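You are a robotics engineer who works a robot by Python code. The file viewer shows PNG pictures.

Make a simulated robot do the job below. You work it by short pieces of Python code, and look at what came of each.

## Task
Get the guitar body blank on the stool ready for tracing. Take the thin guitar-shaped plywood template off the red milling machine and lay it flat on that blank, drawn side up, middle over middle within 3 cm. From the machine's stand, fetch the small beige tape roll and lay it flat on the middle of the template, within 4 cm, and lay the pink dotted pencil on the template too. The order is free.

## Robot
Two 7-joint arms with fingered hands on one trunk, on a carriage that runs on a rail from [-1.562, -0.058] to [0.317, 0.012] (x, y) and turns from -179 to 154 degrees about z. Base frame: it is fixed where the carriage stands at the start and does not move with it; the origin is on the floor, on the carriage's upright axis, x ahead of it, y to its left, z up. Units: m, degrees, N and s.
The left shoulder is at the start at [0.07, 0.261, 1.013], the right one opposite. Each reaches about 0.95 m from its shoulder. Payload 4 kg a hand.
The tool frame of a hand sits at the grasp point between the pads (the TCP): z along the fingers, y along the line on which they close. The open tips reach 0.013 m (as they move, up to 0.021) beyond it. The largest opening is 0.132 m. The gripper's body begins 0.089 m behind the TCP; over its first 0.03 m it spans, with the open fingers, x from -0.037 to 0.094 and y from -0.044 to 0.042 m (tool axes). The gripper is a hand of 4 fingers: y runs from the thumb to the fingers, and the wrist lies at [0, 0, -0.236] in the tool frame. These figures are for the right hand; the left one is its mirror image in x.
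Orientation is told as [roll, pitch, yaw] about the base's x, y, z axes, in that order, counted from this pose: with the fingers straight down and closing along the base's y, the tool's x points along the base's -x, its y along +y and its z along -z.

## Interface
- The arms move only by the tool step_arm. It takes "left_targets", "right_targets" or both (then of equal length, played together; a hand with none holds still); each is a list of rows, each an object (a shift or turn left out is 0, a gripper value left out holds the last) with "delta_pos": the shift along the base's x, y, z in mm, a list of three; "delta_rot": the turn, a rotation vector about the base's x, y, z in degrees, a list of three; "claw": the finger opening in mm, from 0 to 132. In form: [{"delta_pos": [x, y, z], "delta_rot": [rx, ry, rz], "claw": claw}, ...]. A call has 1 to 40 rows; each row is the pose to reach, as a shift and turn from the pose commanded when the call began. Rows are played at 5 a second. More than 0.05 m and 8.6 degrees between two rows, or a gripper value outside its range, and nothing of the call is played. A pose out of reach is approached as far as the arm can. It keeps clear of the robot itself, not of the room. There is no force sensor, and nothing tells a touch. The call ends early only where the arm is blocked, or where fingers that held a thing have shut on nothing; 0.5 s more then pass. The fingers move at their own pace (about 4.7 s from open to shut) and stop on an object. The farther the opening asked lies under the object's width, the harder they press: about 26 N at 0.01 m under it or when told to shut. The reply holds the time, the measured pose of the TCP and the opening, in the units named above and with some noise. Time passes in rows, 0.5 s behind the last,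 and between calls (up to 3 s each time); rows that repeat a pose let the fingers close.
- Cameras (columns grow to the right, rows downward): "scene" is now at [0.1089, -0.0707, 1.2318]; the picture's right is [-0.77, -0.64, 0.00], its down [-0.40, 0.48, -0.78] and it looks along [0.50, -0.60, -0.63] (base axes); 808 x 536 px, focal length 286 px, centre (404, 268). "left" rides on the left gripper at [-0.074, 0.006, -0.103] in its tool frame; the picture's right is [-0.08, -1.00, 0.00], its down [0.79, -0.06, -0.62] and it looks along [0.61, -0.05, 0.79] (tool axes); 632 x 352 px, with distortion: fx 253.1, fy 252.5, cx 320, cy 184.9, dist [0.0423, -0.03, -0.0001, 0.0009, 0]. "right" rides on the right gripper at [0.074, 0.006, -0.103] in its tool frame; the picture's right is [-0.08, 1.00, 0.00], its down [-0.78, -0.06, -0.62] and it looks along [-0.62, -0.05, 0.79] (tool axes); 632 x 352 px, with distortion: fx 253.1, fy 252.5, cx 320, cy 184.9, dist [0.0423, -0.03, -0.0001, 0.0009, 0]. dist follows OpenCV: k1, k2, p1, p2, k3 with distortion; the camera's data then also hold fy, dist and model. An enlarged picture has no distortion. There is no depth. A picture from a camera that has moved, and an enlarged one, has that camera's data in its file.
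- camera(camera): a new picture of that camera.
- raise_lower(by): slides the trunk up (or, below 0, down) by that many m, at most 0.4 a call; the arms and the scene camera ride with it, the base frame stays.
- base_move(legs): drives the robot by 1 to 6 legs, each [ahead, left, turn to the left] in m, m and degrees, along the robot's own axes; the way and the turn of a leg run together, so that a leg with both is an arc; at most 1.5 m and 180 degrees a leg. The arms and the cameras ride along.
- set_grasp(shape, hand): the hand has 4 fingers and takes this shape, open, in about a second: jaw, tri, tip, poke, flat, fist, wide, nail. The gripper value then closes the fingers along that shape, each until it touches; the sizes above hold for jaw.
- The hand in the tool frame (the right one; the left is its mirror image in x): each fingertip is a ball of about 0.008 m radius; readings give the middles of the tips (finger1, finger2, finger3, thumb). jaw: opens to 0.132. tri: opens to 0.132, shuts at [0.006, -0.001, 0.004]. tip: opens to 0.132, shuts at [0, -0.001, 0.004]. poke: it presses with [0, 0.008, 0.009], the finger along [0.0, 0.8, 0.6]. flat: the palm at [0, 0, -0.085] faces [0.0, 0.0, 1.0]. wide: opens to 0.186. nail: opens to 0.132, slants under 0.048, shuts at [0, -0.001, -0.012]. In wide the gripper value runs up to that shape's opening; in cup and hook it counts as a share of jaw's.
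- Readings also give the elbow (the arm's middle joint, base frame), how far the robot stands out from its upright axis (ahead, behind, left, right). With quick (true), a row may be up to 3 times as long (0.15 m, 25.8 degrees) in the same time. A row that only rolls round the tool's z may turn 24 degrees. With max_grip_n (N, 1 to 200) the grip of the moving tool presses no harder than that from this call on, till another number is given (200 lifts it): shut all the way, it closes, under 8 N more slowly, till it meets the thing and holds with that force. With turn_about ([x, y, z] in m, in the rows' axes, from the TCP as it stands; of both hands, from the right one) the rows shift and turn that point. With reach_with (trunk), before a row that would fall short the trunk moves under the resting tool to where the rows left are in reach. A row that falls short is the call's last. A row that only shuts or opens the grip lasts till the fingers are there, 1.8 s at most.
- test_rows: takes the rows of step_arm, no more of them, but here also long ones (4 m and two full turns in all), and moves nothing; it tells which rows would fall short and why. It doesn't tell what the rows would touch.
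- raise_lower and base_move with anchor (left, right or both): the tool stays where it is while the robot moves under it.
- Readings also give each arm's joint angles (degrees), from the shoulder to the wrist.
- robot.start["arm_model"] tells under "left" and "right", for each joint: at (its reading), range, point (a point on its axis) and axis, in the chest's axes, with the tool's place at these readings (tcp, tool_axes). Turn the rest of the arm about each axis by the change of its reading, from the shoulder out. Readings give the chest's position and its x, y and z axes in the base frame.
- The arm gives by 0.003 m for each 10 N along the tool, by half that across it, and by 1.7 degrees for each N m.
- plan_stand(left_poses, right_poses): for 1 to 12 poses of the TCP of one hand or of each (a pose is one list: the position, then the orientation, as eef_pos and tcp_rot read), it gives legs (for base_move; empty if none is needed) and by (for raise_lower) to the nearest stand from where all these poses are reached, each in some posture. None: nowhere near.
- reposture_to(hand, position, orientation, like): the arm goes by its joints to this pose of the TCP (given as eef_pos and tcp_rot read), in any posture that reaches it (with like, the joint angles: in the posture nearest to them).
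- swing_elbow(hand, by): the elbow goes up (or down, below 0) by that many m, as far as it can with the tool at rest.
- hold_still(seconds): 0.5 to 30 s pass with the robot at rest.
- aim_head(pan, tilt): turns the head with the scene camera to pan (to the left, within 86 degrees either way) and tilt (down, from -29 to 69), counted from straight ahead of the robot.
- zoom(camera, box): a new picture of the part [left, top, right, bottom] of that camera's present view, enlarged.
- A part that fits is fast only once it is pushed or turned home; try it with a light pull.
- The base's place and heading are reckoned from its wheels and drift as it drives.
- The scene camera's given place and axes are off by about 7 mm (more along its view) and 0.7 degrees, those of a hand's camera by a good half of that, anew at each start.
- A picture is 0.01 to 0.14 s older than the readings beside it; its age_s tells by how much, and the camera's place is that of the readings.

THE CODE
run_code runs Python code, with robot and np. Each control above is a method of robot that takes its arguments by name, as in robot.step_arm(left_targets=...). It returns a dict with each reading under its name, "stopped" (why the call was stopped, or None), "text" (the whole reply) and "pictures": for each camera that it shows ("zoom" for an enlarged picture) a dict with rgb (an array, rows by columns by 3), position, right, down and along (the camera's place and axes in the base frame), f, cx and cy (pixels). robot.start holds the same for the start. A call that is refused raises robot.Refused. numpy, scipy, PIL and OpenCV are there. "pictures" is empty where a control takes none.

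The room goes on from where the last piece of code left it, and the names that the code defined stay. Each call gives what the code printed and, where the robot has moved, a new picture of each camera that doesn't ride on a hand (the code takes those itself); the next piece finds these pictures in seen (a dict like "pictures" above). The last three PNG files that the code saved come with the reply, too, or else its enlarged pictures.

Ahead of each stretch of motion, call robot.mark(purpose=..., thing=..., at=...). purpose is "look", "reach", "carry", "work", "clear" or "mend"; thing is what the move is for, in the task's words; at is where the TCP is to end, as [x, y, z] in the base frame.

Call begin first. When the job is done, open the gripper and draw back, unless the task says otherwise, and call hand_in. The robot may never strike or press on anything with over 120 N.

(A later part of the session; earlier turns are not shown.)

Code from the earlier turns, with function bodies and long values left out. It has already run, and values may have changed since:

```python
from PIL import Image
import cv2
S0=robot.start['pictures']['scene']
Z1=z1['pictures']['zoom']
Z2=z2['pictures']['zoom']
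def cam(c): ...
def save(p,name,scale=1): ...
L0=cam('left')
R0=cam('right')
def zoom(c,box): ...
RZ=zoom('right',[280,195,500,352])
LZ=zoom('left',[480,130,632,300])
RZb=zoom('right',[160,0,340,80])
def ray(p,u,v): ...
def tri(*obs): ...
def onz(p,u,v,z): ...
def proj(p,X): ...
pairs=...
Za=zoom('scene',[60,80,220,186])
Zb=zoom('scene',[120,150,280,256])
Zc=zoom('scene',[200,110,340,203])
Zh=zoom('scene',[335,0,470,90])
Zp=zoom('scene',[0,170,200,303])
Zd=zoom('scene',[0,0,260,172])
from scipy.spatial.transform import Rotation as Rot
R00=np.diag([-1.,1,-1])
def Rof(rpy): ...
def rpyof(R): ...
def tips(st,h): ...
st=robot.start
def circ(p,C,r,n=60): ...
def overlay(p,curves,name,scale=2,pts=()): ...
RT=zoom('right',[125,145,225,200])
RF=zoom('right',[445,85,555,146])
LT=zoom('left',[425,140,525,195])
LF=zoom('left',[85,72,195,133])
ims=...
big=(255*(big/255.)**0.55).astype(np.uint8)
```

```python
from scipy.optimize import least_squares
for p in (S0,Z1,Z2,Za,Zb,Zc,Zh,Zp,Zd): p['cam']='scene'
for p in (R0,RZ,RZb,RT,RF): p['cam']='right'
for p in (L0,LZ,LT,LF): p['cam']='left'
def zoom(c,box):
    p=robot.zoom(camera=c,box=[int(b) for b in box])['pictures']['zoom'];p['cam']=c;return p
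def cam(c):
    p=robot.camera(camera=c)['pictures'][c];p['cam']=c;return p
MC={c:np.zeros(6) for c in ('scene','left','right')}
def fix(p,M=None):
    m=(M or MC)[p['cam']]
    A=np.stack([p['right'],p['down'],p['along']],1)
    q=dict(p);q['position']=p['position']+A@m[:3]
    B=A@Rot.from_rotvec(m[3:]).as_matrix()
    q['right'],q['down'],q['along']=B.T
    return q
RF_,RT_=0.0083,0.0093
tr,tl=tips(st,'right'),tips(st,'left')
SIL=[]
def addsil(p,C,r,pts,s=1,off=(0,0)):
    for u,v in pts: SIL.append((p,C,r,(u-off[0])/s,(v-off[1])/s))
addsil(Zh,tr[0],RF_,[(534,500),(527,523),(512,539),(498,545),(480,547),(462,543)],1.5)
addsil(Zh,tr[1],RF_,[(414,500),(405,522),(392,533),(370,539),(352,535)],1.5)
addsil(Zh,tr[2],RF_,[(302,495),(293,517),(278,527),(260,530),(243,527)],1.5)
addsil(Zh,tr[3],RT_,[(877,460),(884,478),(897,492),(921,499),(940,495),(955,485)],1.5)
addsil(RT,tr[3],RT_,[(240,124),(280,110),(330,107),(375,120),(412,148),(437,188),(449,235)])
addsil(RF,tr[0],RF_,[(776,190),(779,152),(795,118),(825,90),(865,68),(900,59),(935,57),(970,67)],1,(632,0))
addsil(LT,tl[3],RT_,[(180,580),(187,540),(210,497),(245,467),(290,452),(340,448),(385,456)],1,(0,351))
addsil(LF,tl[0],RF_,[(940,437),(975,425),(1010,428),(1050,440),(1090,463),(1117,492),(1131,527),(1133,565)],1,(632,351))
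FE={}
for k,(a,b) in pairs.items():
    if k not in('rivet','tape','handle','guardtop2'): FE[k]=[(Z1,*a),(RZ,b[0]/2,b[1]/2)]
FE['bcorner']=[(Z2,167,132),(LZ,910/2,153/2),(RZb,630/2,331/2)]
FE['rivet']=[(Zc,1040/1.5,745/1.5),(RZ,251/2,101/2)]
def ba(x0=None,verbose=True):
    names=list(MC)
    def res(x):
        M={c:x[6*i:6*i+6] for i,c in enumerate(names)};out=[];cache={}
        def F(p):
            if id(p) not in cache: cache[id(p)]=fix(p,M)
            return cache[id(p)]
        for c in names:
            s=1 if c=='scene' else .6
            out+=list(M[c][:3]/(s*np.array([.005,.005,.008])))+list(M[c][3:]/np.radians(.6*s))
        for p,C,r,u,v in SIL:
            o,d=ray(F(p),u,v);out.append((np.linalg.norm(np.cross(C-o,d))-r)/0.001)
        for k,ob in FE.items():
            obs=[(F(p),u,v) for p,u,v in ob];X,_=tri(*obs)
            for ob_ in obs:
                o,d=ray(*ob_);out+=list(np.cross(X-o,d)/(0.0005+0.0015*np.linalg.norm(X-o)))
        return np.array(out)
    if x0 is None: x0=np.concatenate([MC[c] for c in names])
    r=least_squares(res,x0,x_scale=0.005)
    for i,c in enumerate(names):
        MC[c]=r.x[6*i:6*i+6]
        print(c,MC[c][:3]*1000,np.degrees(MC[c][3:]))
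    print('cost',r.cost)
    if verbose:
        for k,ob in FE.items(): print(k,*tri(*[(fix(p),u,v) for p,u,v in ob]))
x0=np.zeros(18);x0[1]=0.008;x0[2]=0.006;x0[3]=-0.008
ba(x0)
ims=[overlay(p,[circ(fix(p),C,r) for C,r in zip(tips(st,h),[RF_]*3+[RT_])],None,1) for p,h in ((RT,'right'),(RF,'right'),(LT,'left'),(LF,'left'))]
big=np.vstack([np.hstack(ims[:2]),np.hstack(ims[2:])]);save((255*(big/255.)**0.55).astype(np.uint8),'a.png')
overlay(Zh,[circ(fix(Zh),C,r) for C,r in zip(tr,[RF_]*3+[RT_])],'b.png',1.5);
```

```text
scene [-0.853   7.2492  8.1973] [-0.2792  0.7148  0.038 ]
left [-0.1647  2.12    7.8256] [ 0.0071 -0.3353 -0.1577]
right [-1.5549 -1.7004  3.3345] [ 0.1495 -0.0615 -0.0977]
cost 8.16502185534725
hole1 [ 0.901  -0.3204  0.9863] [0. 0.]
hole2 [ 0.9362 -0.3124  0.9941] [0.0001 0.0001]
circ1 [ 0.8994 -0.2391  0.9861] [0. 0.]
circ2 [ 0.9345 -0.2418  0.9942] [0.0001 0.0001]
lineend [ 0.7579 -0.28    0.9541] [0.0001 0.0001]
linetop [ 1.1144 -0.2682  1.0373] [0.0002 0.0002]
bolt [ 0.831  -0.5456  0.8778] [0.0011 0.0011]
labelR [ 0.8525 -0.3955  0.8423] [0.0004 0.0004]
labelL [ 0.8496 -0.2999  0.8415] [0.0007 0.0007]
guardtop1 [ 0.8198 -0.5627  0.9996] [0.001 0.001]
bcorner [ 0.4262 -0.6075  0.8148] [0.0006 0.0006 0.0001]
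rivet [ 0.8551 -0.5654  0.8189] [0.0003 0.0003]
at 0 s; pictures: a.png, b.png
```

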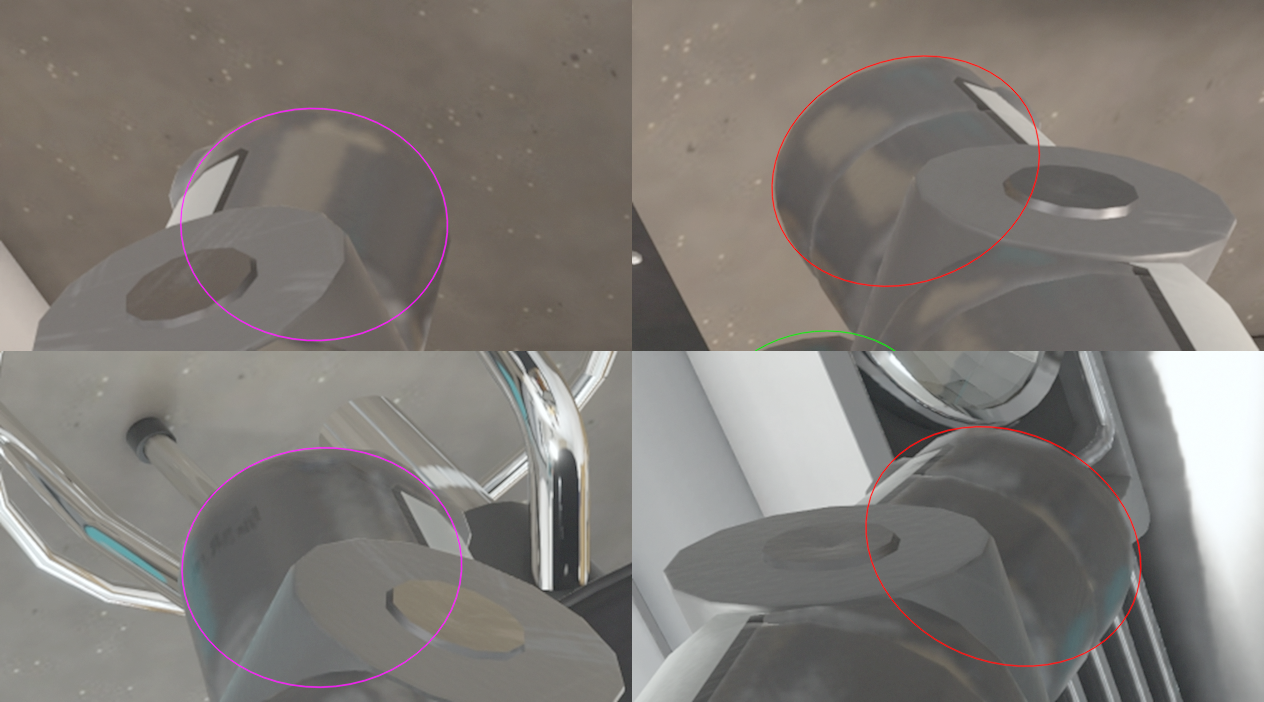

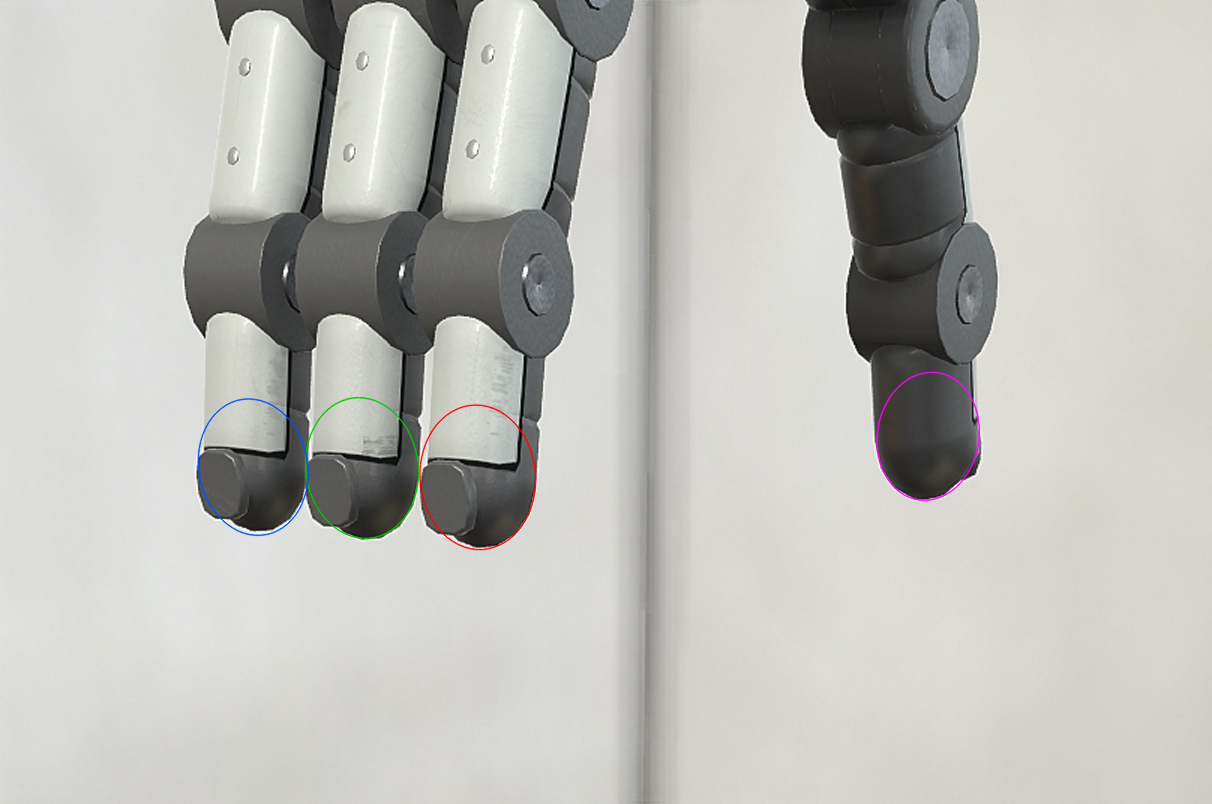

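```python
def T(k): return tri(*[(fix(p),u,v) for p,u,v in FE[k]])[0]
P=np.array([T(k) for k in ('hole1','hole2','circ1','circ2','lineend','linetop')])
c0=P.mean(0);n=np.linalg.svd(P-c0)[2][2];n*=np.sign(n[2]);print('normal',n,(P-c0)@n)
tu=T('linetop')-T('lineend');tu-=n*(tu@n);tu/=np.linalg.norm(tu);tv=np.cross(n,tu);tn=n;tO=T('lineend');print(tO,tu,tv)
def rect(p,O,U,V,ur,vr,res=0.0006,grid=0.05):
    us=np.arange(ur[0],ur[1],res);vs=np.arange(vr[1],vr[0],-res)
    uu,vv=np.meshgrid(us,vs);X=O+uu[...,None]*U+vv[...,None]*V
    q=proj(fix(p),X).astype(np.float32)
    im=cv2.remap(np.asarray(p['rgb']).astype(np.uint8),q[...,0]-0.5,q[...,1]-0.5,cv2.INTER_CUBIC)
    raw=im.copy()
    if grid:
        for u in np.arange(np.ceil(ur[0]/grid)*grid,ur[1],grid):
            x=int(round((u-ur[0])/res));cv2.line(im,(x,0),(x,im.shape[0]),(0,160,255),1);cv2.putText(im,'%.2f'%u,(x+2,12),0,0.4,(255,0,0))
        for v in np.arange(np.ceil(vr[0]/grid)*grid,vr[1],grid):
            y=int(round((vr[1]-v)/res));cv2.line(im,(0,y),(im.shape[1],y),(0,160,255),1);cv2.putText(im,'%.2f'%v,(2,y-2),0,0.4,(255,0,0))
    return im,raw
ex,ey,ez=np.eye(3)
a,traw=rect(Z1,tO,tu,tv,(-0.05,0.48),(-0.2,0.2),0.0008);b,_=rect(RZ,tO,tu,tv,(-0.05,0.48),(-0.2,0.2),0.0008)
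save(np.hstack([a,b]),'a.png')
a,braw1=rect(Z2,0.815*ez,ex,ey,(-0.1,0.5),(-0.78,-0.3),0.0009);b,braw2=rect(LZ,0.815*ez,ex,ey,(-0.1,0.5),(-0.78,-0.3),0.0009)
save(np.hstack([a,b]),'b.png')
a,_=rect(Z1,0.868*ez,ex,ey,(0.72,1.2),(-0.62,0.1),0.0009);b,_=rect(RZ,0.868*ez,ex,ey,(0.72,1.2),(-0.62,0.1),0.0009)
save(np.hstack([a,b]),'c.png')
```

```text
normal [-0.2275 -0.0061  0.9738] [-0.0001 -0.0006 -0.0004 -0.0005  0.0008  0.0007]
[ 0.7579 -0.28    0.9541] [0.9732 0.0324 0.2276] [-0.0329  0.9995 -0.0014]
at 0 s; pictures: a.png, b.png, c.png
```

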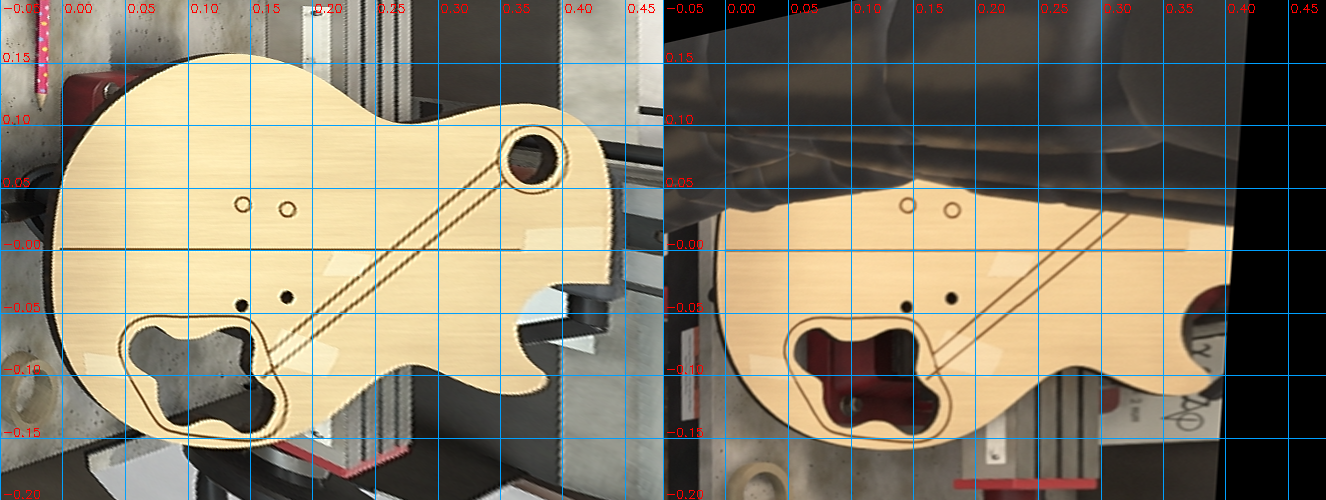

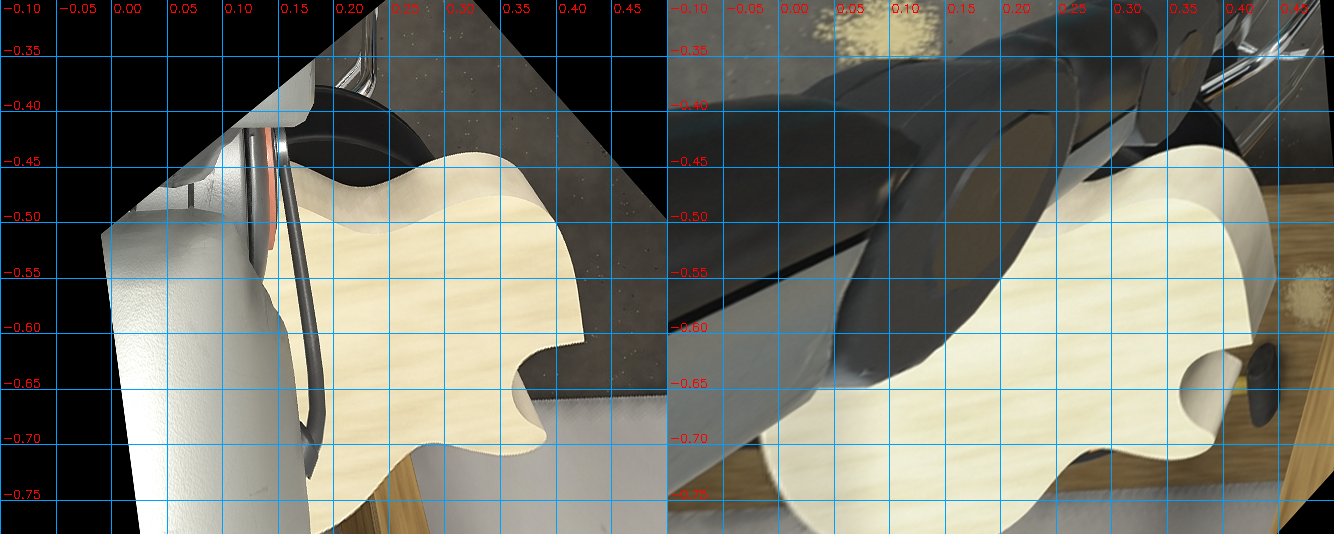

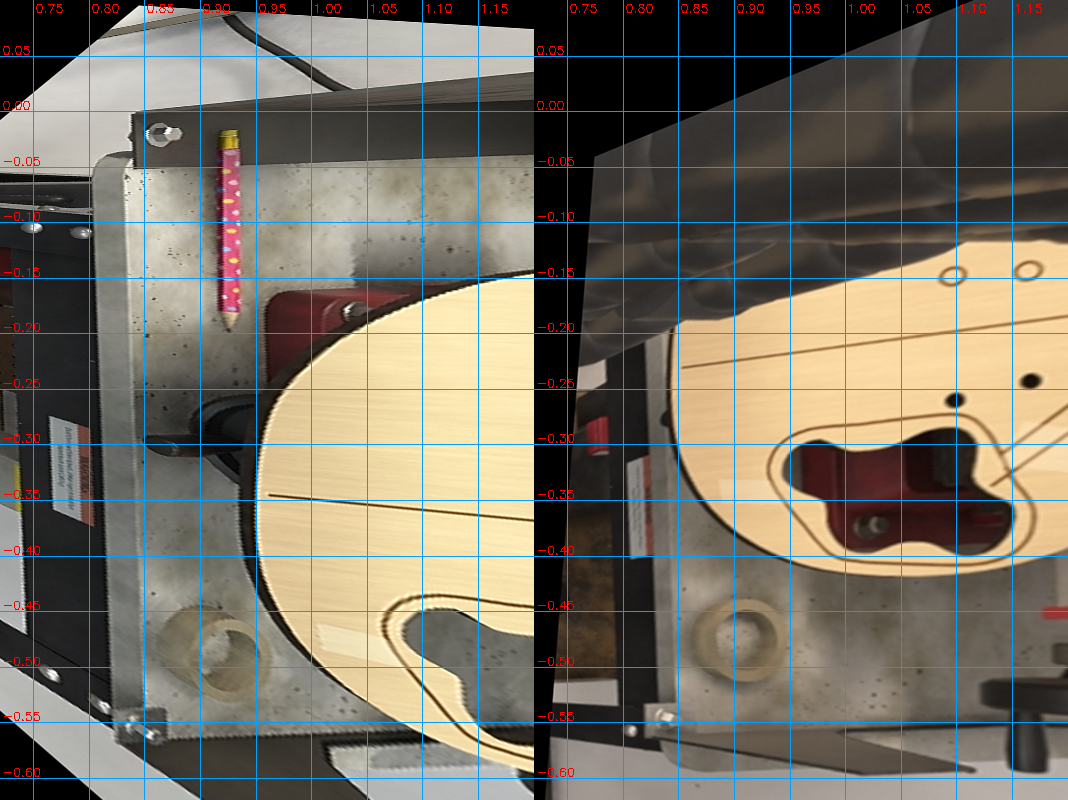

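```python
# template outline
def woodmask(im):
    f=im.astype(int);return ((f[...,0]>185)&(f[...,0]-f[...,2]>45)&(f[...,1]>150)).astype(np.uint8)
m=woodmask(Z1['rgb']);m=cv2.morphologyEx(m,cv2.MORPH_CLOSE,np.ones((5,5),np.uint8))
cs,hi=cv2.findContours(m,cv2.RETR_CCOMP,cv2.CHAIN_APPROX_NONE)
io=int(np.argmax([cv2.contourArea(c) for c in cs]))
def toplane(p,pts,O,U,V):
    q=fix(p);N=np.cross(U,V);out=[]
    for u,v in pts:
        o,d=ray(q,u,v);X=o+d*((O-o)@N)/(d@N);out.append([(X-O)@U,(X-O)@V])
    return np.array(out)
OUT=toplane(Z1,cs[io][:,0]+0.5,tO,tu,tv)
HOL=[toplane(Z1,c[:,0]+0.5,tO,tu,tv) for c,h in zip(cs,hi[0]) if h[3]==io and cv2.contourArea(c)>300]
def ac(c):
    M=cv2.moments(c.astype(np.float32));return abs(M['m00']),np.array([M['m10'],M['m01']])/M['m00']
A,C=ac(OUT);print('outline',A,C,OUT.min(0),OUT.max(0))
AA=A-sum(ac(h)[0] for h in HOL);COM=(A*C-sum(ac(h)[0]*ac(h)[1] for h in HOL))/AA;print(AA,COM,len(HOL))
def TT(*obs): return tri(*[(fix(p),u,v) for p,u,v in obs])
print('handle',*TT((Zb,835/1.5,466/1.5),(RZ,766/2,119/2)))
print('table red corner front',*TT((Zc,402/1.5,203/1.5),(RZ,451/2,513/2)))
print('table red corner back',*TT((Zc,243/1.5,154/1.5),(RZ,456/2,595/2)))
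print('wheel top',*TT((Zc,470/1.5,120/1.5),(RZ,355/2,550/2)))
print('plate corner',*TT((Zc,927/1.5,631/1.5),(RZ,298/2,172/2)),*TT((Zc,1008/1.5,664/1.5),(RZ,297/2,116/2)))
print('tape top centre',*TT((Zc,723/1.5,627/1.5),(RZ,407/2,214/2)))
o,d=ray(fix(Zd),634/1.5,425/1.5);print('drill',[o+d*(x-o[0])/d[0] for x in (1.0,1.05,1.1)])
print('left guard',onz(fix(Zp),462/1.5,634/1.5,0.873),onz(fix(Zp),98/1.5,254/1.5,1.0),onz(fix(Zp),40/1.5,152/1.5,1.0))
print('bench leg',onz(fix(L0),1160/2,177/2,0),onz(fix(L0),1146/2,200/2,0))
print('bench corner',[onz(fix(S0),528,156,z) for z in (0.85,0.9,0.95)])
print('bench edge',[onz(fix(S0),800,215,z) for z in (0.85,0.9,0.95)])
print('vise',[onz(fix(S0),590,160,z) for z in (0.9,0.95,1.0)])
print('stool feet',[onz(fix(L0),u/2,v/2,0) for u,v in ((893,143),(803,259),(993,206),(895,305))])
print('seat edge',[onz(fix(Z2),u,v,0.76) for u,v in ((204,345),(220,400),(260,455),(310,495))])
# thickness
o,d=ray(fix(Zb),700/1.5,394/1.5);X=o+d*((tO-o)@tn)/(d@tn);print([proj(fix(Zb),X-t*tn)*1.5 for t in (0,0.004,0.006,0.008)])
```

```text
outline 0.1024512616320783 [0.196  0.0023] [-0.0086 -0.1578] [0.4388 0.1573]
0.09389240891175885 [0.1996 0.0092] 2
handle [ 0.8176 -0.2869  0.8907] [0.0004 0.0004]
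table red corner front [ 0.9995 -0.4619  1.0014] [0.0004 0.0004]
table red corner back [ 1.1043 -0.4597  1.0005] [0.0004 0.0004]
wheel top [ 1.0394 -0.5146  1.007 ] [0.0061 0.0061]
plate corner [ 0.8657 -0.5365  0.8685] [0.0006 0.0006] [ 0.8155 -0.5328  0.872 ] [0.0001 0.0001]
tape top centre [ 0.8905 -0.4756  0.8825] [0.0008 0.0008]
drill [array([ 1.    , -0.2615,  1.1235]), array([ 1.05  , -0.2722,  1.1181]), array([ 1.1   , -0.2829,  1.1126])]
left guard [ 0.8305 -0.0016  0.873 ] [ 0.8386 -0.0002  1.    ] [0.9377 0.0033 1.    ]
bench leg [ 0.3804 -1.2134  0.    ] [ 0.3237 -1.216   0.    ]
bench corner [array([ 0.4601, -1.2875,  0.85  ]), array([ 0.413 , -1.1236,  0.9   ]), array([ 0.3659, -0.9598,  0.95  ])]
bench edge [array([-0.2882, -1.2871,  0.85  ]), array([-0.2344, -1.1233,  0.9   ]), array([-0.1807, -0.9595,  0.95  ])]
vise [array([ 0.2381, -1.2193,  0.9   ]), array([ 0.2182, -1.0406,  0.95  ]), array([ 0.1984, -0.8618,  1.    ])]
stool feet [array([ 0.4032, -0.5464,  0.    ]), array([ 0.1032, -0.4218,  0.    ]), array([ 0.278 , -0.8479,  0.    ]), array([-0.0165, -0.7186,  0.    ])]
seat edge [array([ 0.3075, -0.4815,  0.76  ]), array([ 0.2745, -0.4475,  0.76  ]), array([ 0.2342, -0.4262,  0.76  ]), array([ 0.1983, -0.4197,  0.76  ])]
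[array([699.8635, 394.0097]), array([704.2493, 406.2764]), array([706.426 , 412.3646]), array([708.592 , 418.4229])]
at 0 s; pictures: none, as the robot has not moved
```

```python
from scipy.spatial import cKDTree
def R2(a): a=np.radians(a);return np.array([[np.cos(a),-np.sin(a)],[np.sin(a),np.cos(a)]])
from scipy.ndimage import gaussian_filter1d
O2=gaussian_filter1d(OUT,1.5,axis=0,mode='wrap');O2=np.vstack([O2,O2[:1]])
s=np.r_[0,np.cumsum(np.linalg.norm(np.diff(O2,axis=0),axis=1))];ss=np.arange(0,s[-1],0.0003)
OD=np.stack([np.interp(ss,s,O2[:,0]),np.interp(ss,s,O2[:,1])],1);KD=cKDTree(OD)
def fitpose(pts,x0):
    r=least_squares(lambda x:KD.query((pts[:,:2]-x[:2])@R2(x[2]))[0],x0,x_scale=[.01,.01,2],loss='soft_l1',f_scale=.002,diff_step=None)
    return r.x,np.sqrt(np.mean(r.fun**2))
bp=[onz(fix(LZ),u/2,v/2,0.815) for u,v in [(910,153),(800,157),(700,175),(620,212),(570,265),(862,225),(900,256),(1016,222),(960,290),(860,375),(876,440),(830,520),(740,580),(640,614),(560,625)]]
bp+=[onz(fix(Z2),u,v,0.815) for u,v in [(167,132),(135,170),(113,212),(150,260),(220,284),(300,299),(240,147),(268,100),(330,115),(410,149),(500,142)]]
BP,e=fitpose(np.array(bp),[-0.01,-0.64,8]);print(BP,e)
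AM=st['arm_model']
def fk(h,q,full=False):
    m=AM[h];R=np.eye(3);t=np.zeros(3);pts=[]
    for i in range(7):
        a=np.array(m['axis'][i]);a/=np.linalg.norm(a);p=np.array(m['point'][i]);pts.append(R@p+t)
        Ri=Rot.from_rotvec(a*np.radians(q[i]-m['at'][i])).as_matrix()
        t=R@(p-Ri@p)+t;R=R@Ri
    out=(R@np.array(m['tcp'])+t,R@np.array(m['tool_axes']).T)
    return out+(np.array(pts),) if full else out
def Rz(a): return Rot.from_euler('z',a,degrees=True).as_matrix()
def ik(h,p,R,q0,chest=(0,0,1.0132),hd=0,w=1e-4):
    pl=Rz(hd).T@(p-np.array(chest));Rl=Rz(hd).T@R;rg=np.array(AM[h]['range']);q0=np.clip(q0,rg[:,0]+.1,rg[:,1]-.1)
    def f(q):
        a,B=fk(h,q);return np.r_[(a-pl)*5,Rot.from_matrix(B@Rl.T).as_rotvec(),w*(q-q0)]
    r=least_squares(f,q0,bounds=(rg[:,0],rg[:,1]),max_nfev=60);return r.x,np.linalg.norm(r.fun[:6])
def grasp_local(edge,ang,up,ins=0.022):
    e=OD[KD.query(edge)[1]];z=np.array([np.cos(np.radians(ang)),np.sin(np.radians(ang)),0]);y=up*ez
    return np.r_[e,-0.003+0.001*up]+ins*z,np.stack([np.cross(y,z),y,z],1)
TR=np.stack([tu,tv,tn],1);BO=np.array([BP[0],BP[1],0.821]);BR=Rz(BP[2])
rng=np.random.default_rng(0)
for h,edge,ang in (('right',(-0.003,-0.045),8),('left',(0.07,0.137),-48)):
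  for up in (1,-1):
    gp,gR=grasp_local(edge,ang,up)
    for nm,O,R,ch,hd in (('pick',tO,TR,(0,0,1.013),0),('place',BO+BR@np.array([-.05,.02,0]),BR,(-0.6,-0.02,1.013),-30)):
        p=O+R@gp;print(h,up,nm,p,rpyof(R@gR))
        rg=np.array(AM[h]['range'])
        for k in range(5):
            q0=np.array(AM[h]['at']) if k==0 else rng.uniform(rg[:,0],rg[:,1])
            q,e=ik(h,p,R@gR,q0,ch,hd)
            if e<0.01: print('    ',k,q.round(0),fk(h,q,True)[2][3].round(2))
```

```text
[-0.0064 -0.6691 11.5066] 0.0031477000492705328
right 1 pick [ 0.7744 -0.3217  0.9556] [103.0213  -1.8939 -80.3208]
     0 [-66. 134.  29.  92. -48. -58. 162.] [ 0.33 -0.52  0.08]
     2 [  33.   37.  -12.   95. -151.   17. -169.] [ 0.26 -0.48 -0.24]
     3 [ 120.   -7.  147.   99.  -12.  -86. -145.] [ 0.4  -0.23  0.17]
     4 [-66. 134.  29.  92. -48. -58. 162.] [ 0.33 -0.52  0.08]
right 1 place [-0.0362 -0.6978  0.819 ] [ 90.       0.     -70.4934]
     1 [  53.    9.   36.   35. -112.   77.   85.] [ 0.37 -0.34 -0.2 ]
     2 [  80.   41.  -95.   44. -164.  -48. -109.] [ 0.37 -0.48 -0.06]
     3 [  80.   41.  -95.   44. -164.  -48. -109.] [ 0.37 -0.48 -0.06]
     4 [  80.   41.  -95.   44. -164.  -48. -109.] [ 0.37 -0.48 -0.06]
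right -1 pick [ 0.7749 -0.3217  0.9536] [-103.0213    1.8939   99.6792]
     0 [-59. 144.  13.  93. -42. -66.  -9.] [ 0.35 -0.48  0.13]
     2 [ 50.  54. -44. 104. 164.  27.  78.] [ 0.27 -0.55 -0.13]
     3 [ 64.  57. -78.  90. -59. -32. -48.] [ 0.28 -0.56 -0.1 ]
     4 [  35.   41.  -17.   97. -163.   17.   28.] [ 0.26 -0.5  -0.22]
right -1 place [-0.0362 -0.6978  0.817 ] [-90.       0.     109.5066]
     1 [  52.   10.   32.   35. -108.   76.  -95.] [ 0.37 -0.34 -0.2 ]
     3 [  79.   -3.  121.   51.  164.   96. -121.] [ 0.43 -0.27 -0.09]
left 1 pick [ 0.837  -0.1569  0.9712] [  98.9481    9.6838 -135.3451]
     0 [  88.    2.  -97.   41. -113.  -16. -163.] [ 0.44  0.24 -0.02]
     1 [ 58. -11. -37.  63.  44. -16. -24.] [ 0.39  0.17 -0.17]
     2 [ 54. -23. -12.  63.  46. -30. -51.] [ 0.36  0.11 -0.18]
     3 [ 63.  -6. -55.  50. -13.   3.  49.] [ 0.41  0.2  -0.15]
     4 [ 59.  -8. -44.  62.  40. -12. -14.] [ 0.4   0.19 -0.17]
left 1 place [-0.0003 -0.5245  0.819 ] [  90.        0.     -126.4934]
     0 [ 100.  -23. -136.   62. -160.   67.  -50.] [0.4  0.1  0.04]
left -1 pick [ 0.8374 -0.1569  0.9693] [-98.9481  -9.6838  44.6549]
     0 [  61.  -10.  -42.   43.  -49.   12. -107.] [ 0.4   0.18 -0.16]
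     1 [  84.    2.  -86.   43. -129.  -12.   23.] [ 0.44  0.24 -0.03]
     4 [  80.    3.  -72.   49. -164.   -4.   46.] [ 0.44  0.25 -0.05]
left -1 place [-0.0003 -0.5245  0.817 ] [-90.       0.      53.5066]
     0 [ 66.  -5. -99.  60. -26. -65. -71.] [ 0.41  0.2  -0.15]
at 0 s; pictures: none, as the robot has not moved
```

```python
from scipy.spatial.transform import Slerp
from scipy.interpolate import PchipInterpolator, CubicSpline
ST=dict(st)
CMD={h:[np.array(st[h+'_eef_pos']),Rof(st[h+'_tcp_rot'])] for h in ('left','right')}
def mkrows(h,poses):
    p0,R0_=CMD[h];out=[]
    for q in poses:
        r={'delta_pos':[round(float(x),2) for x in (q[0]-p0)*1000],'delta_rot':[round(float(x),3) for x in Rot.from_matrix(q[1]@R0_.T).as_rotvec(degrees=True)]}
        if len(q)>2 and q[2] is not None: r['claw']=round(float(q[2]),1)
        out.append(r)
    return out
def bez(P,t):
    P=[np.array(p,float) for p in P]
    while len(P)>1: P=[a*(1-t)+b*t for a,b in zip(P[:-1],P[1:])]
    return P[0]
def ease(t,a=0.2):
    v=1/(1-a)
    return v*t*t/(2*a) if t<a else (1-v*(1-t)**2/(2*a) if t>1-a else v*(t-a/2))
def path(ctrl,Ra,Rb,n,claw=None,rspan=(0,1),a=0.2):
    sl=Slerp([0,1],Rot.from_matrix([Ra,Rb]));out=[]
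    tt=np.linspace(0,1,200);B=np.array([bez(ctrl,t) for t in tt]);s=np.r_[0,np.cumsum(np.linalg.norm(np.diff(B,axis=0),axis=1))+1e-12*np.arange(1,200)];s/=s[-1]
    for i in range(1,n+1):
        e=ease(i/n,a);p=bez(ctrl,np.interp(e,s,tt));er=ease(np.clip((i/n-rspan[0])/(rspan[1]-rspan[0]),0,1),a)
        c=None if claw is None else (claw[0]+(claw[1]-claw[0])*i/n if isinstance(claw,tuple) else claw)
        out.append((p,sl(min(1,max(0,er))).as_matrix(),c))
    return out
def chk(h,poses):
    P=[tuple(CMD[h])]+list(poses)
    return max(np.linalg.norm(a[0]-b[0]) for a,b in zip(P[:-1],P[1:])),max(np.degrees(Rot.from_matrix(a[1]@b[1].T).magnitude()) for a,b in zip(P[:-1],P[1:]))
def test(left=None,right=None,**k):
    a={h+'_targets':mkrows(h,p) for h,p in (('left',left),('right',right)) if p}
    r=robot.test_rows(**a,**k);print(r['text']);return r
for h,edge,ang in (('right',(-0.003,-0.045),8),('left',(0.07,0.137),-48)):
  for up in (1,-1):
    gp,gR=grasp_local(edge,ang,up);p=tO+TR@gp;R=TR@gR
    ps=path([CMD[h][0],p-0.2*R[:,2],p-0.07*R[:,2]],CMD[h][1],R,28)+path([p-0.07*R[:,2],p],R,R,4)
    print(h,up,chk(h,ps),np.degrees(Rot.from_matrix(R@CMD[h][1].T).magnitude()));r=test(**{h:ps})
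print({k:v for k,v in r.items() if k!='text'})
```

```text
right 1 (np.float64(0.02187500000000004), np.float64(5.452664111525385)) 122.13967609816795
every row is in reach
right fingertips at the last pose, as now bent (base frame): [[0.759, -0.298, 1.029], [0.763, -0.321, 1.03], [0.766, -0.344, 1.03], [0.796, -0.32, 0.884]]
right -1 (np.float64(0.021875000000000016), np.float64(5.978049135455592)) 133.908300634205
right hand would fall short: row 20, 21, 22, 23, 24, 25, 26, 27, 28, 29, 30, 31, 32 (row 20: joint 5 at its end (1 is at the shoulder); short by 0.007 m and 2.0 degrees; another posture of the arm reaches the last pose; with reach_with the robot looks for a place from which the rows are in reach)
right fingertips at the last pose, as now bent (base frame): [[0.801, -0.343, 0.884], [0.797, -0.32, 0.884], [0.793, -0.297, 0.883], [0.762, -0.321, 1.028]]
left 1 (np.float64(0.021875000000000103), np.float64(7.07665587784027)) 158.51709166362153
left hand would fall short: row 21, 22, 23, 24, 25, 26, 27, 28, 29, 30, 31, 32 (row 21: joint 5 at its end (1 is at the shoulder); short by 0.014 m and 7.0 degrees; another posture of the arm reaches the last pose; with reach_with the robot looks for a place from which the rows are in reach)
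left fingertips at the last pose, as now bent (base frame): [[0.808, -0.177, 1.04], [0.824, -0.161, 1.044], [0.84, -0.145, 1.048], [0.857, -0.159, 0.898]]
left -1 (np.float64(0.021875000000000006), np.float64(4.595866430181941)) 102.94740803607486
every row is in reach
left fingertips at the last pose, as now bent (base frame): [[0.874, -0.144, 0.902], [0.858, -0.16, 0.898], [0.842, -0.176, 0.894], [0.823, -0.16, 1.044]]
{'stopped': None, 'every row is in reach': '', 'left fingertips at the last pose, as now bent (base frame)': [[0.874, -0.144, 0.902], [0.858, -0.16, 0.898], [0.842, -0.176, 0.894], [0.823, -0.16, 1.044]], 'pictures': {}}
at 0 s; pictures: scene
```

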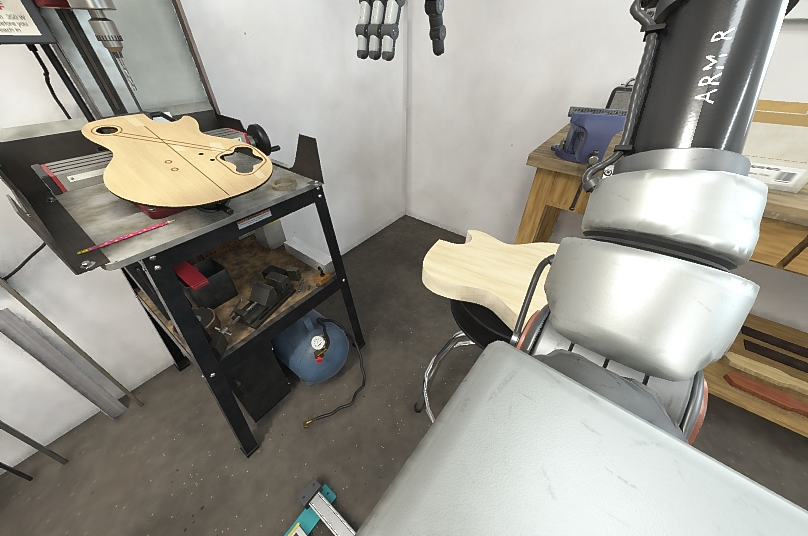

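```python
def jac(h,q):
    m=AM[h];R=np.eye(3);t=np.zeros(3);pts=[];axs=[]
    for i in range(7):
        a=np.array(m['axis'][i]);a/=np.linalg.norm(a);p=np.array(m['point'][i]);pts.append(R@p+t);axs.append(R@a)
        Ri=Rot.from_rotvec(a*np.radians(q[i]-m['at'][i])).as_matrix();t=R@(p-Ri@p)+t;R=R@Ri
    P=R@np.array(m['tcp'])+t
    return P,R@np.array(m['tool_axes']).T,np.array([np.r_[np.cross(a,P-p),a] for a,p in zip(axs,pts)]).T,np.array(pts)
def sim(h,q,poses,chest=(0,0,1.0132),hd=0,every=4,quiet=False):
    q=np.array(q,float);rg=np.array(AM[h]['range']);chest=np.array(chest);worst=0
    for k,ps in enumerate(poses):
        pl=Rz(hd).T@(ps[0]-chest);Rl=Rz(hd).T@ps[1]
        for it in range(40):
            P,R,J,pts=jac(h,q);e=np.r_[pl-P,Rot.from_matrix(Rl@R.T).as_rotvec()]
            if np.linalg.norm(e)<2e-4:break
            free=np.ones(7,bool)
            for _ in range(3):
                Jf=J*free;dq=np.degrees(Jf.T@np.linalg.solve(Jf@Jf.T+1e-3*np.eye(6),e))*0.5
                bad=((q+dq<rg[:,0])&(dq<0))|((q+dq>rg[:,1])&(dq>0))
                if not bad.any():break
                free&=~bad
            q=q+dq
        worst=max(worst,np.linalg.norm(e))
        if not quiet and ((k+1)%every==0 or k==len(poses)-1): print('  ',h,k+1,q.round(0),'elbow',(chest+Rz(hd)@pts[3]).round(2),'err %.3f'%np.linalg.norm(e))
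    return q,worst
for h,edge,ang in (('right',(-0.003,-0.045),8),('left',(0.07,0.137),-48)):
  for up in (1,-1):
    gp,gR=grasp_local(edge,ang,up);p=tO+TR@gp;R=TR@gR
    ps=path([CMD[h][0],p-0.2*R[:,2],p-0.07*R[:,2]],CMD[h][1],R,28)+path([p-0.07*R[:,2],p],R,R,4)
    print(h,up);sim(h,AM[h]['at'],ps)
```

```text
right 1
   right 4 [ -3. 142.   3.  70. -34. 101.  85.] elbow [ 0.12 -0.49  1.31] err 0.000
   right 8 [  4. 130.   1.  86. -32.  79. 100.] elbow [ 0.08 -0.54  1.26] err 0.000
   right 12 [ 12. 117.  -6. 102. -37.  54. 113.] elbow [ 0.07 -0.59  1.18] err 0.000
   right 16 [ 18. 105. -18. 113. -46.  25. 122.] elbow [ 0.07 -0.62  1.11] err 0.000
   right 20 [-30.  97.  16. 115. -55.  -8. 130.] elbow [ 0.12 -0.63  1.04] err 0.000
   right 24 [-62. 116.  30. 108. -58. -48. 149.] elbow [ 0.24 -0.59  1.07] err 0.000
   right 28 [-66. 124.  30. 104. -53. -60. 154.] elbow [ 0.28 -0.56  1.08] err 0.000
   right 32 [-66. 134.  29.  92. -48. -58. 162.] elbow [ 0.33 -0.52  1.1 ] err 0.000
right -1
   right 4 [ -1. 145.   5.  74. -41.  98.  79.] elbow [ 0.11 -0.47  1.32] err 0.000
   right 8 [  5. 142.   7.  97. -55.  74.  85.] elbow [ 0.08 -0.49  1.31] err 0.000
   right 12 [  5. 143.   6. 115. -79.  50.  99.] elbow [ 0.08 -0.48  1.31] err 0.000
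   right 16 [  -8.  144.   13.  130. -128.   48.  137.] elbow [ 0.14 -0.47  1.31] err 0.000
   right 20 [ -65.  107.   71.  134. -164.   68.  104.] elbow [ 0.2  -0.61  1.06] err 0.012
   right 24 [ -65.  101.   80.  126. -164.   42.   85.] elbow [ 0.16 -0.62  1.05] err 0.153
   right 28 [ -65.  100.   81.  120. -164.   29.   78.] elbow [ 0.16 -0.62  1.05] err 0.190
   right 32 [ -65.  112.   80.  106. -164.   27.   80.] elbow [ 0.23 -0.59  1.08] err 0.195
left 1
   left 4 [ 132.    1. -117.   37.  -51.  105.  -64.] elbow [0.36 0.24 1.25] err 0.000
   left 8 [ 136.    5. -117.   63.  -66.   83.  -65.] elbow [0.34 0.27 1.27] err 0.000
   left 12 [ 138.    6. -121.   82.  -87.   62.  -60.] elbow [0.33 0.27 1.28] err 0.000
   left 16 [ 137.    2. -128.   94. -122.   49.  -43.] elbow [0.34 0.25 1.27] err 0.000
   left 20 [ 131.   -6. -139.   97. -164.   52.  -21.] elbow [0.36 0.2  1.24] err 0.002
   left 24 [ 139.  -23. -139.   85. -164.   46.  -26.] elbow [0.31 0.1  1.25] err 0.212
   left 28 [  73.   15.  -67.   71. -164.    5. -138.] elbow [0.42 0.33 0.92] err 0.000
   left 32 [  80.    3.  -72.   49. -164.   -4. -134.] elbow [0.44 0.25 0.96] err 0.000
left -1
   left 4 [ 130.    4. -114.   37.  -47.  105.  -56.] elbow [0.37 0.26 1.24] err 0.000
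   left 8 [ 126.   17. -110.   59.  -48.   80.  -44.] elbow [0.37 0.34 1.22] err 0.000
   left 12 [ 119.   26. -107.   74.  -53.   54.  -37.] elbow [0.38 0.4  1.18] err 0.000
   left 16 [ 110.   29. -107.   81.  -60.   29.  -33.] elbow [0.39 0.42 1.12] err 0.000
   left 20 [  98.   27. -104.   80.  -65.    5.  -32.] elbow [0.41 0.41 1.05] err 0.000
   left 24 [ 70.  17. -71.  69. -78.   2. -46.] elbow [0.42 0.34 0.9 ] err 0.000
   left 28 [ 55.   4. -46.  63. -74.   9. -75.] elbow [0.39 0.27 0.82] err 0.000
   left 32 [  59.  -13.  -31.   41.  -67.   17. -100.] elbow [0.39 0.16 0.85] err 0.000
at 0 s; pictures: none, as the robot has not moved
```

```python
G={'right':grasp_local((-0.003,-0.05),8,1),'left':grasp_local((0.042,0.113),-40,-1)}
def hp(h,O,R): return O+R@G[h][0],R@G[h][1]
Q={}
for h in G:
    p,R=hp(h,tO,TR);print(h,G[h][0],p,rpyof(R))
    for back,up in ((0.2,0),(0.14,0.0),(0.14,0.04)):
        ps=path([CMD[h][0],p-back*R[:,2]+up*ez,p-0.065*R[:,2]],CMD[h][1],R,24)+path([p-0.065*R[:,2],p],R,R,4)
        Q[h],w=sim(h,AM[h]['at'],ps,every=100)
def objpath(ctrl,Ra,Rb,n,piv=np.array([0.2,0,0]),**k):
    return [(p-R@piv,R) for p,R,_ in path(ctrl,Ra,Rb,n,**k)]
piv=np.array([0.2,0,0]);c0=tO+TR@piv
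Rc=Rz(2);cc=np.array([0.80,-0.28,1.08])
op=objpath([c0,c0+0.04*tn,cc],TR,Rc,10)
Qc={}
for h in G: Qc[h],w=sim(h,Q[h],[hp(h,*o) for o in op],every=100)
cb=BO+BR@(piv+np.array([-.05,.015,0]))
for bx in (-0.5,-0.6):
  for hd in (-15,-25,-35):
    for tz in (1.013,0.88):
        ch=np.array([bx,-0.02,tz]);cs_=ch+Rz(hd)@(cc-np.array([0,0,1.013]))
        op=objpath([cs_,cb+0.1*ez,cb],Rz(hd)@Rc,BR,12)
        print(bx,hd,tz,cs_.round(2))
        for h in G:
            ps=[hp(h,*o) for o in op];q,w=sim(h,Qc[h],ps,ch,hd,every=100)
```

```text
right [ 0.0159 -0.0475 -0.002 ] [ 0.7754 -0.327   0.9558] [103.0213  -1.8939 -80.3208]
   right 28 [-66. 133.  29.  91. -49. -57. 162.] elbow [ 0.33 -0.52  1.1 ] err 0.000
   right 28 [-66. 133.  29.  91. -49. -57. 162.] elbow [ 0.33 -0.52  1.1 ] err 0.000
   right 28 [-66. 133.  29.  91. -49. -57. 162.] elbow [ 0.33 -0.52  1.1 ] err 0.000
left [ 0.0568  0.1016 -0.004 ] [ 0.8108 -0.1766  0.9629] [-100.202    -8.3509   52.6422]
   left 28 [  64.   -3.  -46.   59. -163.    9.   15.] elbow [0.41 0.22 0.87] err 0.000
   left 28 [ 104.   -8. -145.   55.  -37.  -42.  -10.] elbow [0.43 0.19 1.07] err 0.000
   left 28 [ 104.   -8. -146.   55.  -37.  -42.   -9.] elbow [0.43 0.19 1.08] err 0.000
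   right 10 [-17. 115.   6. 130. -21. -39. 130.] elbow [ 0.15 -0.6   1.16] err 0.000
   left 10 [ 133.   -2. -138.   99.   -7.  -46.  -23.] elbow [0.36 0.23 1.25] err 0.000
-0.5 -15 1.013 [ 0.2  -0.5   1.08]
   right 12 [  4.  56.  -2.  73. -27.  48.  81.] elbow [-0.54 -0.6   0.81] err 0.000
   left 12 [ 52. -23. -93.  58. -39. -75. -86.] elbow [-0.13 -0.03  0.85] err 0.152
-0.5 -15 0.88 [ 0.2  -0.5   0.95]
   right 12 [ 128.   90. -147.   93.   27.   36.   57.] elbow [-0.57 -0.66  0.87] err 0.000
   left 12 [ 71. -23. -94.  68. -19. -87. -90.] elbow [-0.09 -0.04  0.84] err 0.204
-0.5 -25 1.013 [ 0.11 -0.61  1.08]
   right 12 [-66. 120.  23. 111. -85. -46. 170.] elbow [-0.51 -0.65  1.07] err 0.254
   left 12 [  62.  -23. -103.   56.  -23.  -81.  -75.] elbow [-0.14 -0.09  0.85] err 0.025
-0.5 -25 0.88 [ 0.11 -0.61  0.95]
   right 12 [-65. 109.  50. 114. -82. -17. 172.] elbow [-0.57 -0.66  0.92] err 0.247
   left 12 [  81.  -23. -103.   67.   -4.  -87.  -78.] elbow [-0.1  -0.11  0.82] err 0.018
-0.5 -35 1.013 [-0.01 -0.71  1.08]
   right 12 [-64. 129.  30. 117. -76. -42. 165.] elbow [-0.56 -0.64  1.1 ] err 0.302
   left 12 [  90.  -23. -138.   70.   22.  -91.  -46.] elbow [-0.11 -0.17  0.99] err 0.000
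-0.5 -35 0.88 [-0.01 -0.71  0.95]
   right 12 [-58. 121.  48. 118. -66. -18. 163.] elbow [-0.61 -0.64  0.97] err 0.292
   left 12 [ 113.  -23. -135.   82.   37.  -87.  -45.] elbow [-0.13 -0.16  0.99] err 0.000
-0.6 -15 1.013 [ 0.1  -0.5   1.08]
   right 12 [-62. 107.  31. 112. -79. -32. 164.] elbow [-0.58 -0.66  1.05] err 0.274
   left 12 [  65.  -23. -103.   52.  -24.  -66.  -72.] elbow [-0.22 -0.03  0.87] err 0.076
-0.6 -15 0.88 [ 0.1  -0.5   0.95]
   right 12 [-65. 108.  39.  83.  50.  39.  45.] elbow [-0.56 -0.66  0.91] err 0.000
   left 12 [  82.  -23. -103.   60.   -6.  -71.  -77.] elbow [-0.19 -0.04  0.83] err 0.065
-0.6 -25 1.013 [ 0.01 -0.61  1.08]
   right 12 [-65. 125.  29. 107. -78. -42. 171.] elbow [-0.57 -0.65  1.08] err 0.275
   left 12 [  68.  -23. -107.   42.  -17.  -68.  -68.] elbow [-0.22 -0.1   0.88] err 0.012
-0.6 -25 0.88 [ 0.01 -0.61  0.95]
   right 12 [-66. 118.  51. 106. -76. -19. 172.] elbow [-0.61 -0.65  0.94] err 0.258
   left 12 [  92.  -23. -119.   56.   12.  -72.  -66.] elbow [-0.2  -0.11  0.88] err 0.000
-0.6 -35 1.013 [-0.11 -0.71  1.08]
   right 12 [-64. 140.  30. 107. -73. -44. 172.] elbow [-0.6  -0.62  1.12] err 0.307
   left 12 [  93.  -20. -147.   65.   24.  -78.  -41.] elbow [-0.19 -0.16  1.01] err 0.000
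-0.6 -35 0.88 [-0.11 -0.71  0.95]
   right 12 [-61. 131.  51. 109. -63. -20. 165.] elbow [-0.65 -0.63  0.99] err 0.306
   left 12 [ 115.  -21. -147.   77.   37.  -73.  -40.] elbow [-0.21 -0.15  1.  ] err 0.000
at 0 s; pictures: none, as the robot has not moved
```

```python
import time,itertools
PRE={}
for h in AM:
    m=AM[h];ax=np.array(m['axis']);ax/=np.linalg.norm(ax,axis=1)[:,None]
    K=np.array([[[0,-a[2],a[1]],[a[2],0,-a[0]],[-a[1],a[0],0]] for a in ax])
    PRE[h]=(ax,np.array(m['point']),K,K@K,np.array(m['at']),np.array(m['tcp']),np.array(m['tool_axes']).T,np.array(m['range']))
I3=np.eye(3)
def jac(h,q):
    ax,pt,K,K2,at,tcp,TA,rg=PRE[h];th=np.radians(q-at)
    Rs=I3+np.sin(th)[:,None,None]*K+(1-np.cos(th))[:,None,None]*K2
    R=I3;t=np.zeros(3);pts=np.empty((7,3));axs=np.empty((7,3))
    for i in range(7):
        pts[i]=R@pt[i]+t;axs[i]=R@ax[i];R=R@Rs[i];t=pts[i]-R@pt[i]
    P=R@tcp+t
    return P,R@TA,np.vstack([np.cross(axs,P-pts).T,axs.T]),pts
def rv(R):
    w=np.array([R[2,1]-R[1,2],R[0,2]-R[2,0],R[1,0]-R[0,1]])/2;s=np.linalg.norm(w)
    return w if s<1e-9 else w/s*np.arctan2(s,(np.trace(R)-1)/2)
def sim2(h,q,poses,chest,hd):
    q=np.array(q,float);rg=PRE[h][7];chest=np.array(chest);A=Rz(hd);Qs=[];E=[];SV=[];EL=[]
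    for ps in poses:
        pl=A.T@(ps[0]-chest);Rl=A.T@ps[1]
        for it in range(12):
            P,R,J,pts=jac(h,q);e=np.concatenate([pl-P,rv(Rl@R.T)])
            if e@e<1e-6:break
            free=np.ones(7,bool)
            for _ in range(3):
                Jf=J*free;dq=np.degrees(Jf.T@np.linalg.solve(Jf@Jf.T+3e-4*np.eye(6),e));dq*=min(1,6/np.abs(dq).max())
                bad=((q+dq<rg[:,0])&(dq<0))|((q+dq>rg[:,1])&(dq>0))
                if not bad.any():break
                free&=~bad
            q=q+dq
        Qs.append(q);E.append(np.linalg.norm(e));SV.append(np.linalg.svd(J,compute_uv=False)[-1]);EL.append(chest+A@pts[3])
        if E[-1]>0.02:break
    Qs=np.array(Qs);return dict(q=q,Q=Qs,err=max(E),sv=np.array(SV),el=np.array(EL),mg=np.minimum(Qs-rg[:,0],rg[:,1]-Qs).min(1))
t0=time.time()
for h,edge,angs in (('right',(-0.005,-0.04),(-5,)),('left',(0.042,0.113),(-42,))):
  for up in (1,-1):
   for ang in angs:
    gp,gR=grasp_local(edge,ang,up);p=tO+TR@gp;R=TR@gR
    for bx,hd in ((0,0),(0.1,0),(0,-20),(0.1,-20),(0.15,-30)):
      for tz in (1.013,1.15,1.28):
        ch=np.array([bx,0,tz]);p0=ch+Rz(hd)@(CMD[h][0]-[0,0,1.013])
        ps=path([p0,p-0.14*R[:,2],p-0.065*R[:,2]],Rz(hd)@CMD[h][1],R,24)+path([p-0.065*R[:,2],p],R,R,3)
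        r=sim2(h,AM[h]['at'],ps,ch,hd)
        if r['err']<0.005: print(h,up,ang,bx,hd,tz,r['q'].round(0),'mg %.0f sv %.3f'%(r['mg'][4:].min(),r['sv'][-1]),r['el'][-1].round(2),'step %.0f'%np.abs(np.diff(r['Q'],axis=0)).max())
print(time.time()-t0)
```

```text
right 1 -5 0 0 1.013 [-65. 141.  25.  98. -27. -72. 154.] mg 1 sv 0.194 [ 0.35 -0.48  1.11] step 15
right 1 -5 0.1 0 1.013 [-60. 133.  20. 118. -32. -83. 146.] mg 6 sv 0.200 [ 0.41 -0.53  1.12] step 18
right 1 -5 0.1 0 1.15 [ 12.  37. -30. 100. -73. -35. 108.] mg 11 sv 0.116 [ 0.26 -0.48  0.86] step 26
right 1 -5 0.1 0 1.28 [ 15.  39. -43.  81. -94. -44. 138.] mg 12 sv 0.142 [ 0.27 -0.48  0.99] step 18
left -1 -42 0 0 1.013 [ 103.   -7. -144.   53.  -42.  -40.   -7.] mg 1 sv 0.099 [0.43 0.2  1.07] step 22
left -1 -42 0 0 1.15 [  85.  -11. -145.   37.  -52.  -44.   -3.] mg 0 sv 0.075 [0.43 0.18 1.09] step 25
left -1 -42 0.1 0 1.013 [  47.   -2.  -38.   85. -164.   24.    3.] mg 0 sv 0.158 [0.46 0.23 0.78] step 33
left -1 -42 0.1 0 1.15 [  39.   -1.  -41.   74. -164.    5.   -1.] mg 0 sv 0.145 [0.42 0.23 0.88] step 30
left -1 -42 0.1 0 1.28 [  37.   -3.  -47.   53. -164.  -17.   -0.] mg 0 sv 0.109 [0.41 0.22 1.  ] step 27
left -1 -42 0 -20 1.013 [  49.   22.  -30.   86. -163.   22.   14.] mg 0 sv 0.152 [0.46 0.24 0.8 ] step 26
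left -1 -42 0 -20 1.15 [  38.   18.  -28.   76. -164.    4.    6.] mg 0 sv 0.142 [0.42 0.23 0.89] step 30
left -1 -42 0 -20 1.28 [  37.   14.  -32.   55. -164.  -17.    4.] mg 0 sv 0.112 [0.41 0.21 1.  ] step 29
left -1 -42 0.1 -20 1.013 [  33.   10.  -16.  107. -164.   35.   -3.] mg 0 sv 0.189 [0.49 0.2  0.72] step 42
left -1 -42 0.1 -20 1.15 [  22.   12.  -19.   97. -164.   14.   -6.] mg 0 sv 0.177 [0.43 0.23 0.82] step 38
left -1 -42 0.1 -20 1.28 [  19.   12.  -24.   79. -164.   -8.   -6.] mg 0 sv 0.155 [0.42 0.23 0.94] step 35
left -1 -42 0.15 -30 1.15 [   7.   11.   -5.  113. -164.   19.  -11.] mg 0 sv 0.199 [0.44 0.21 0.79] step 50
left -1 -42 0.15 -30 1.28 [   3.   13.  -10.   96. -164.   -4.  -11.] mg 0 sv 0.183 [0.42 0.24 0.92] step 61
0.7975513935089111
at 0 s; pictures: none, as the robot has not moved
```

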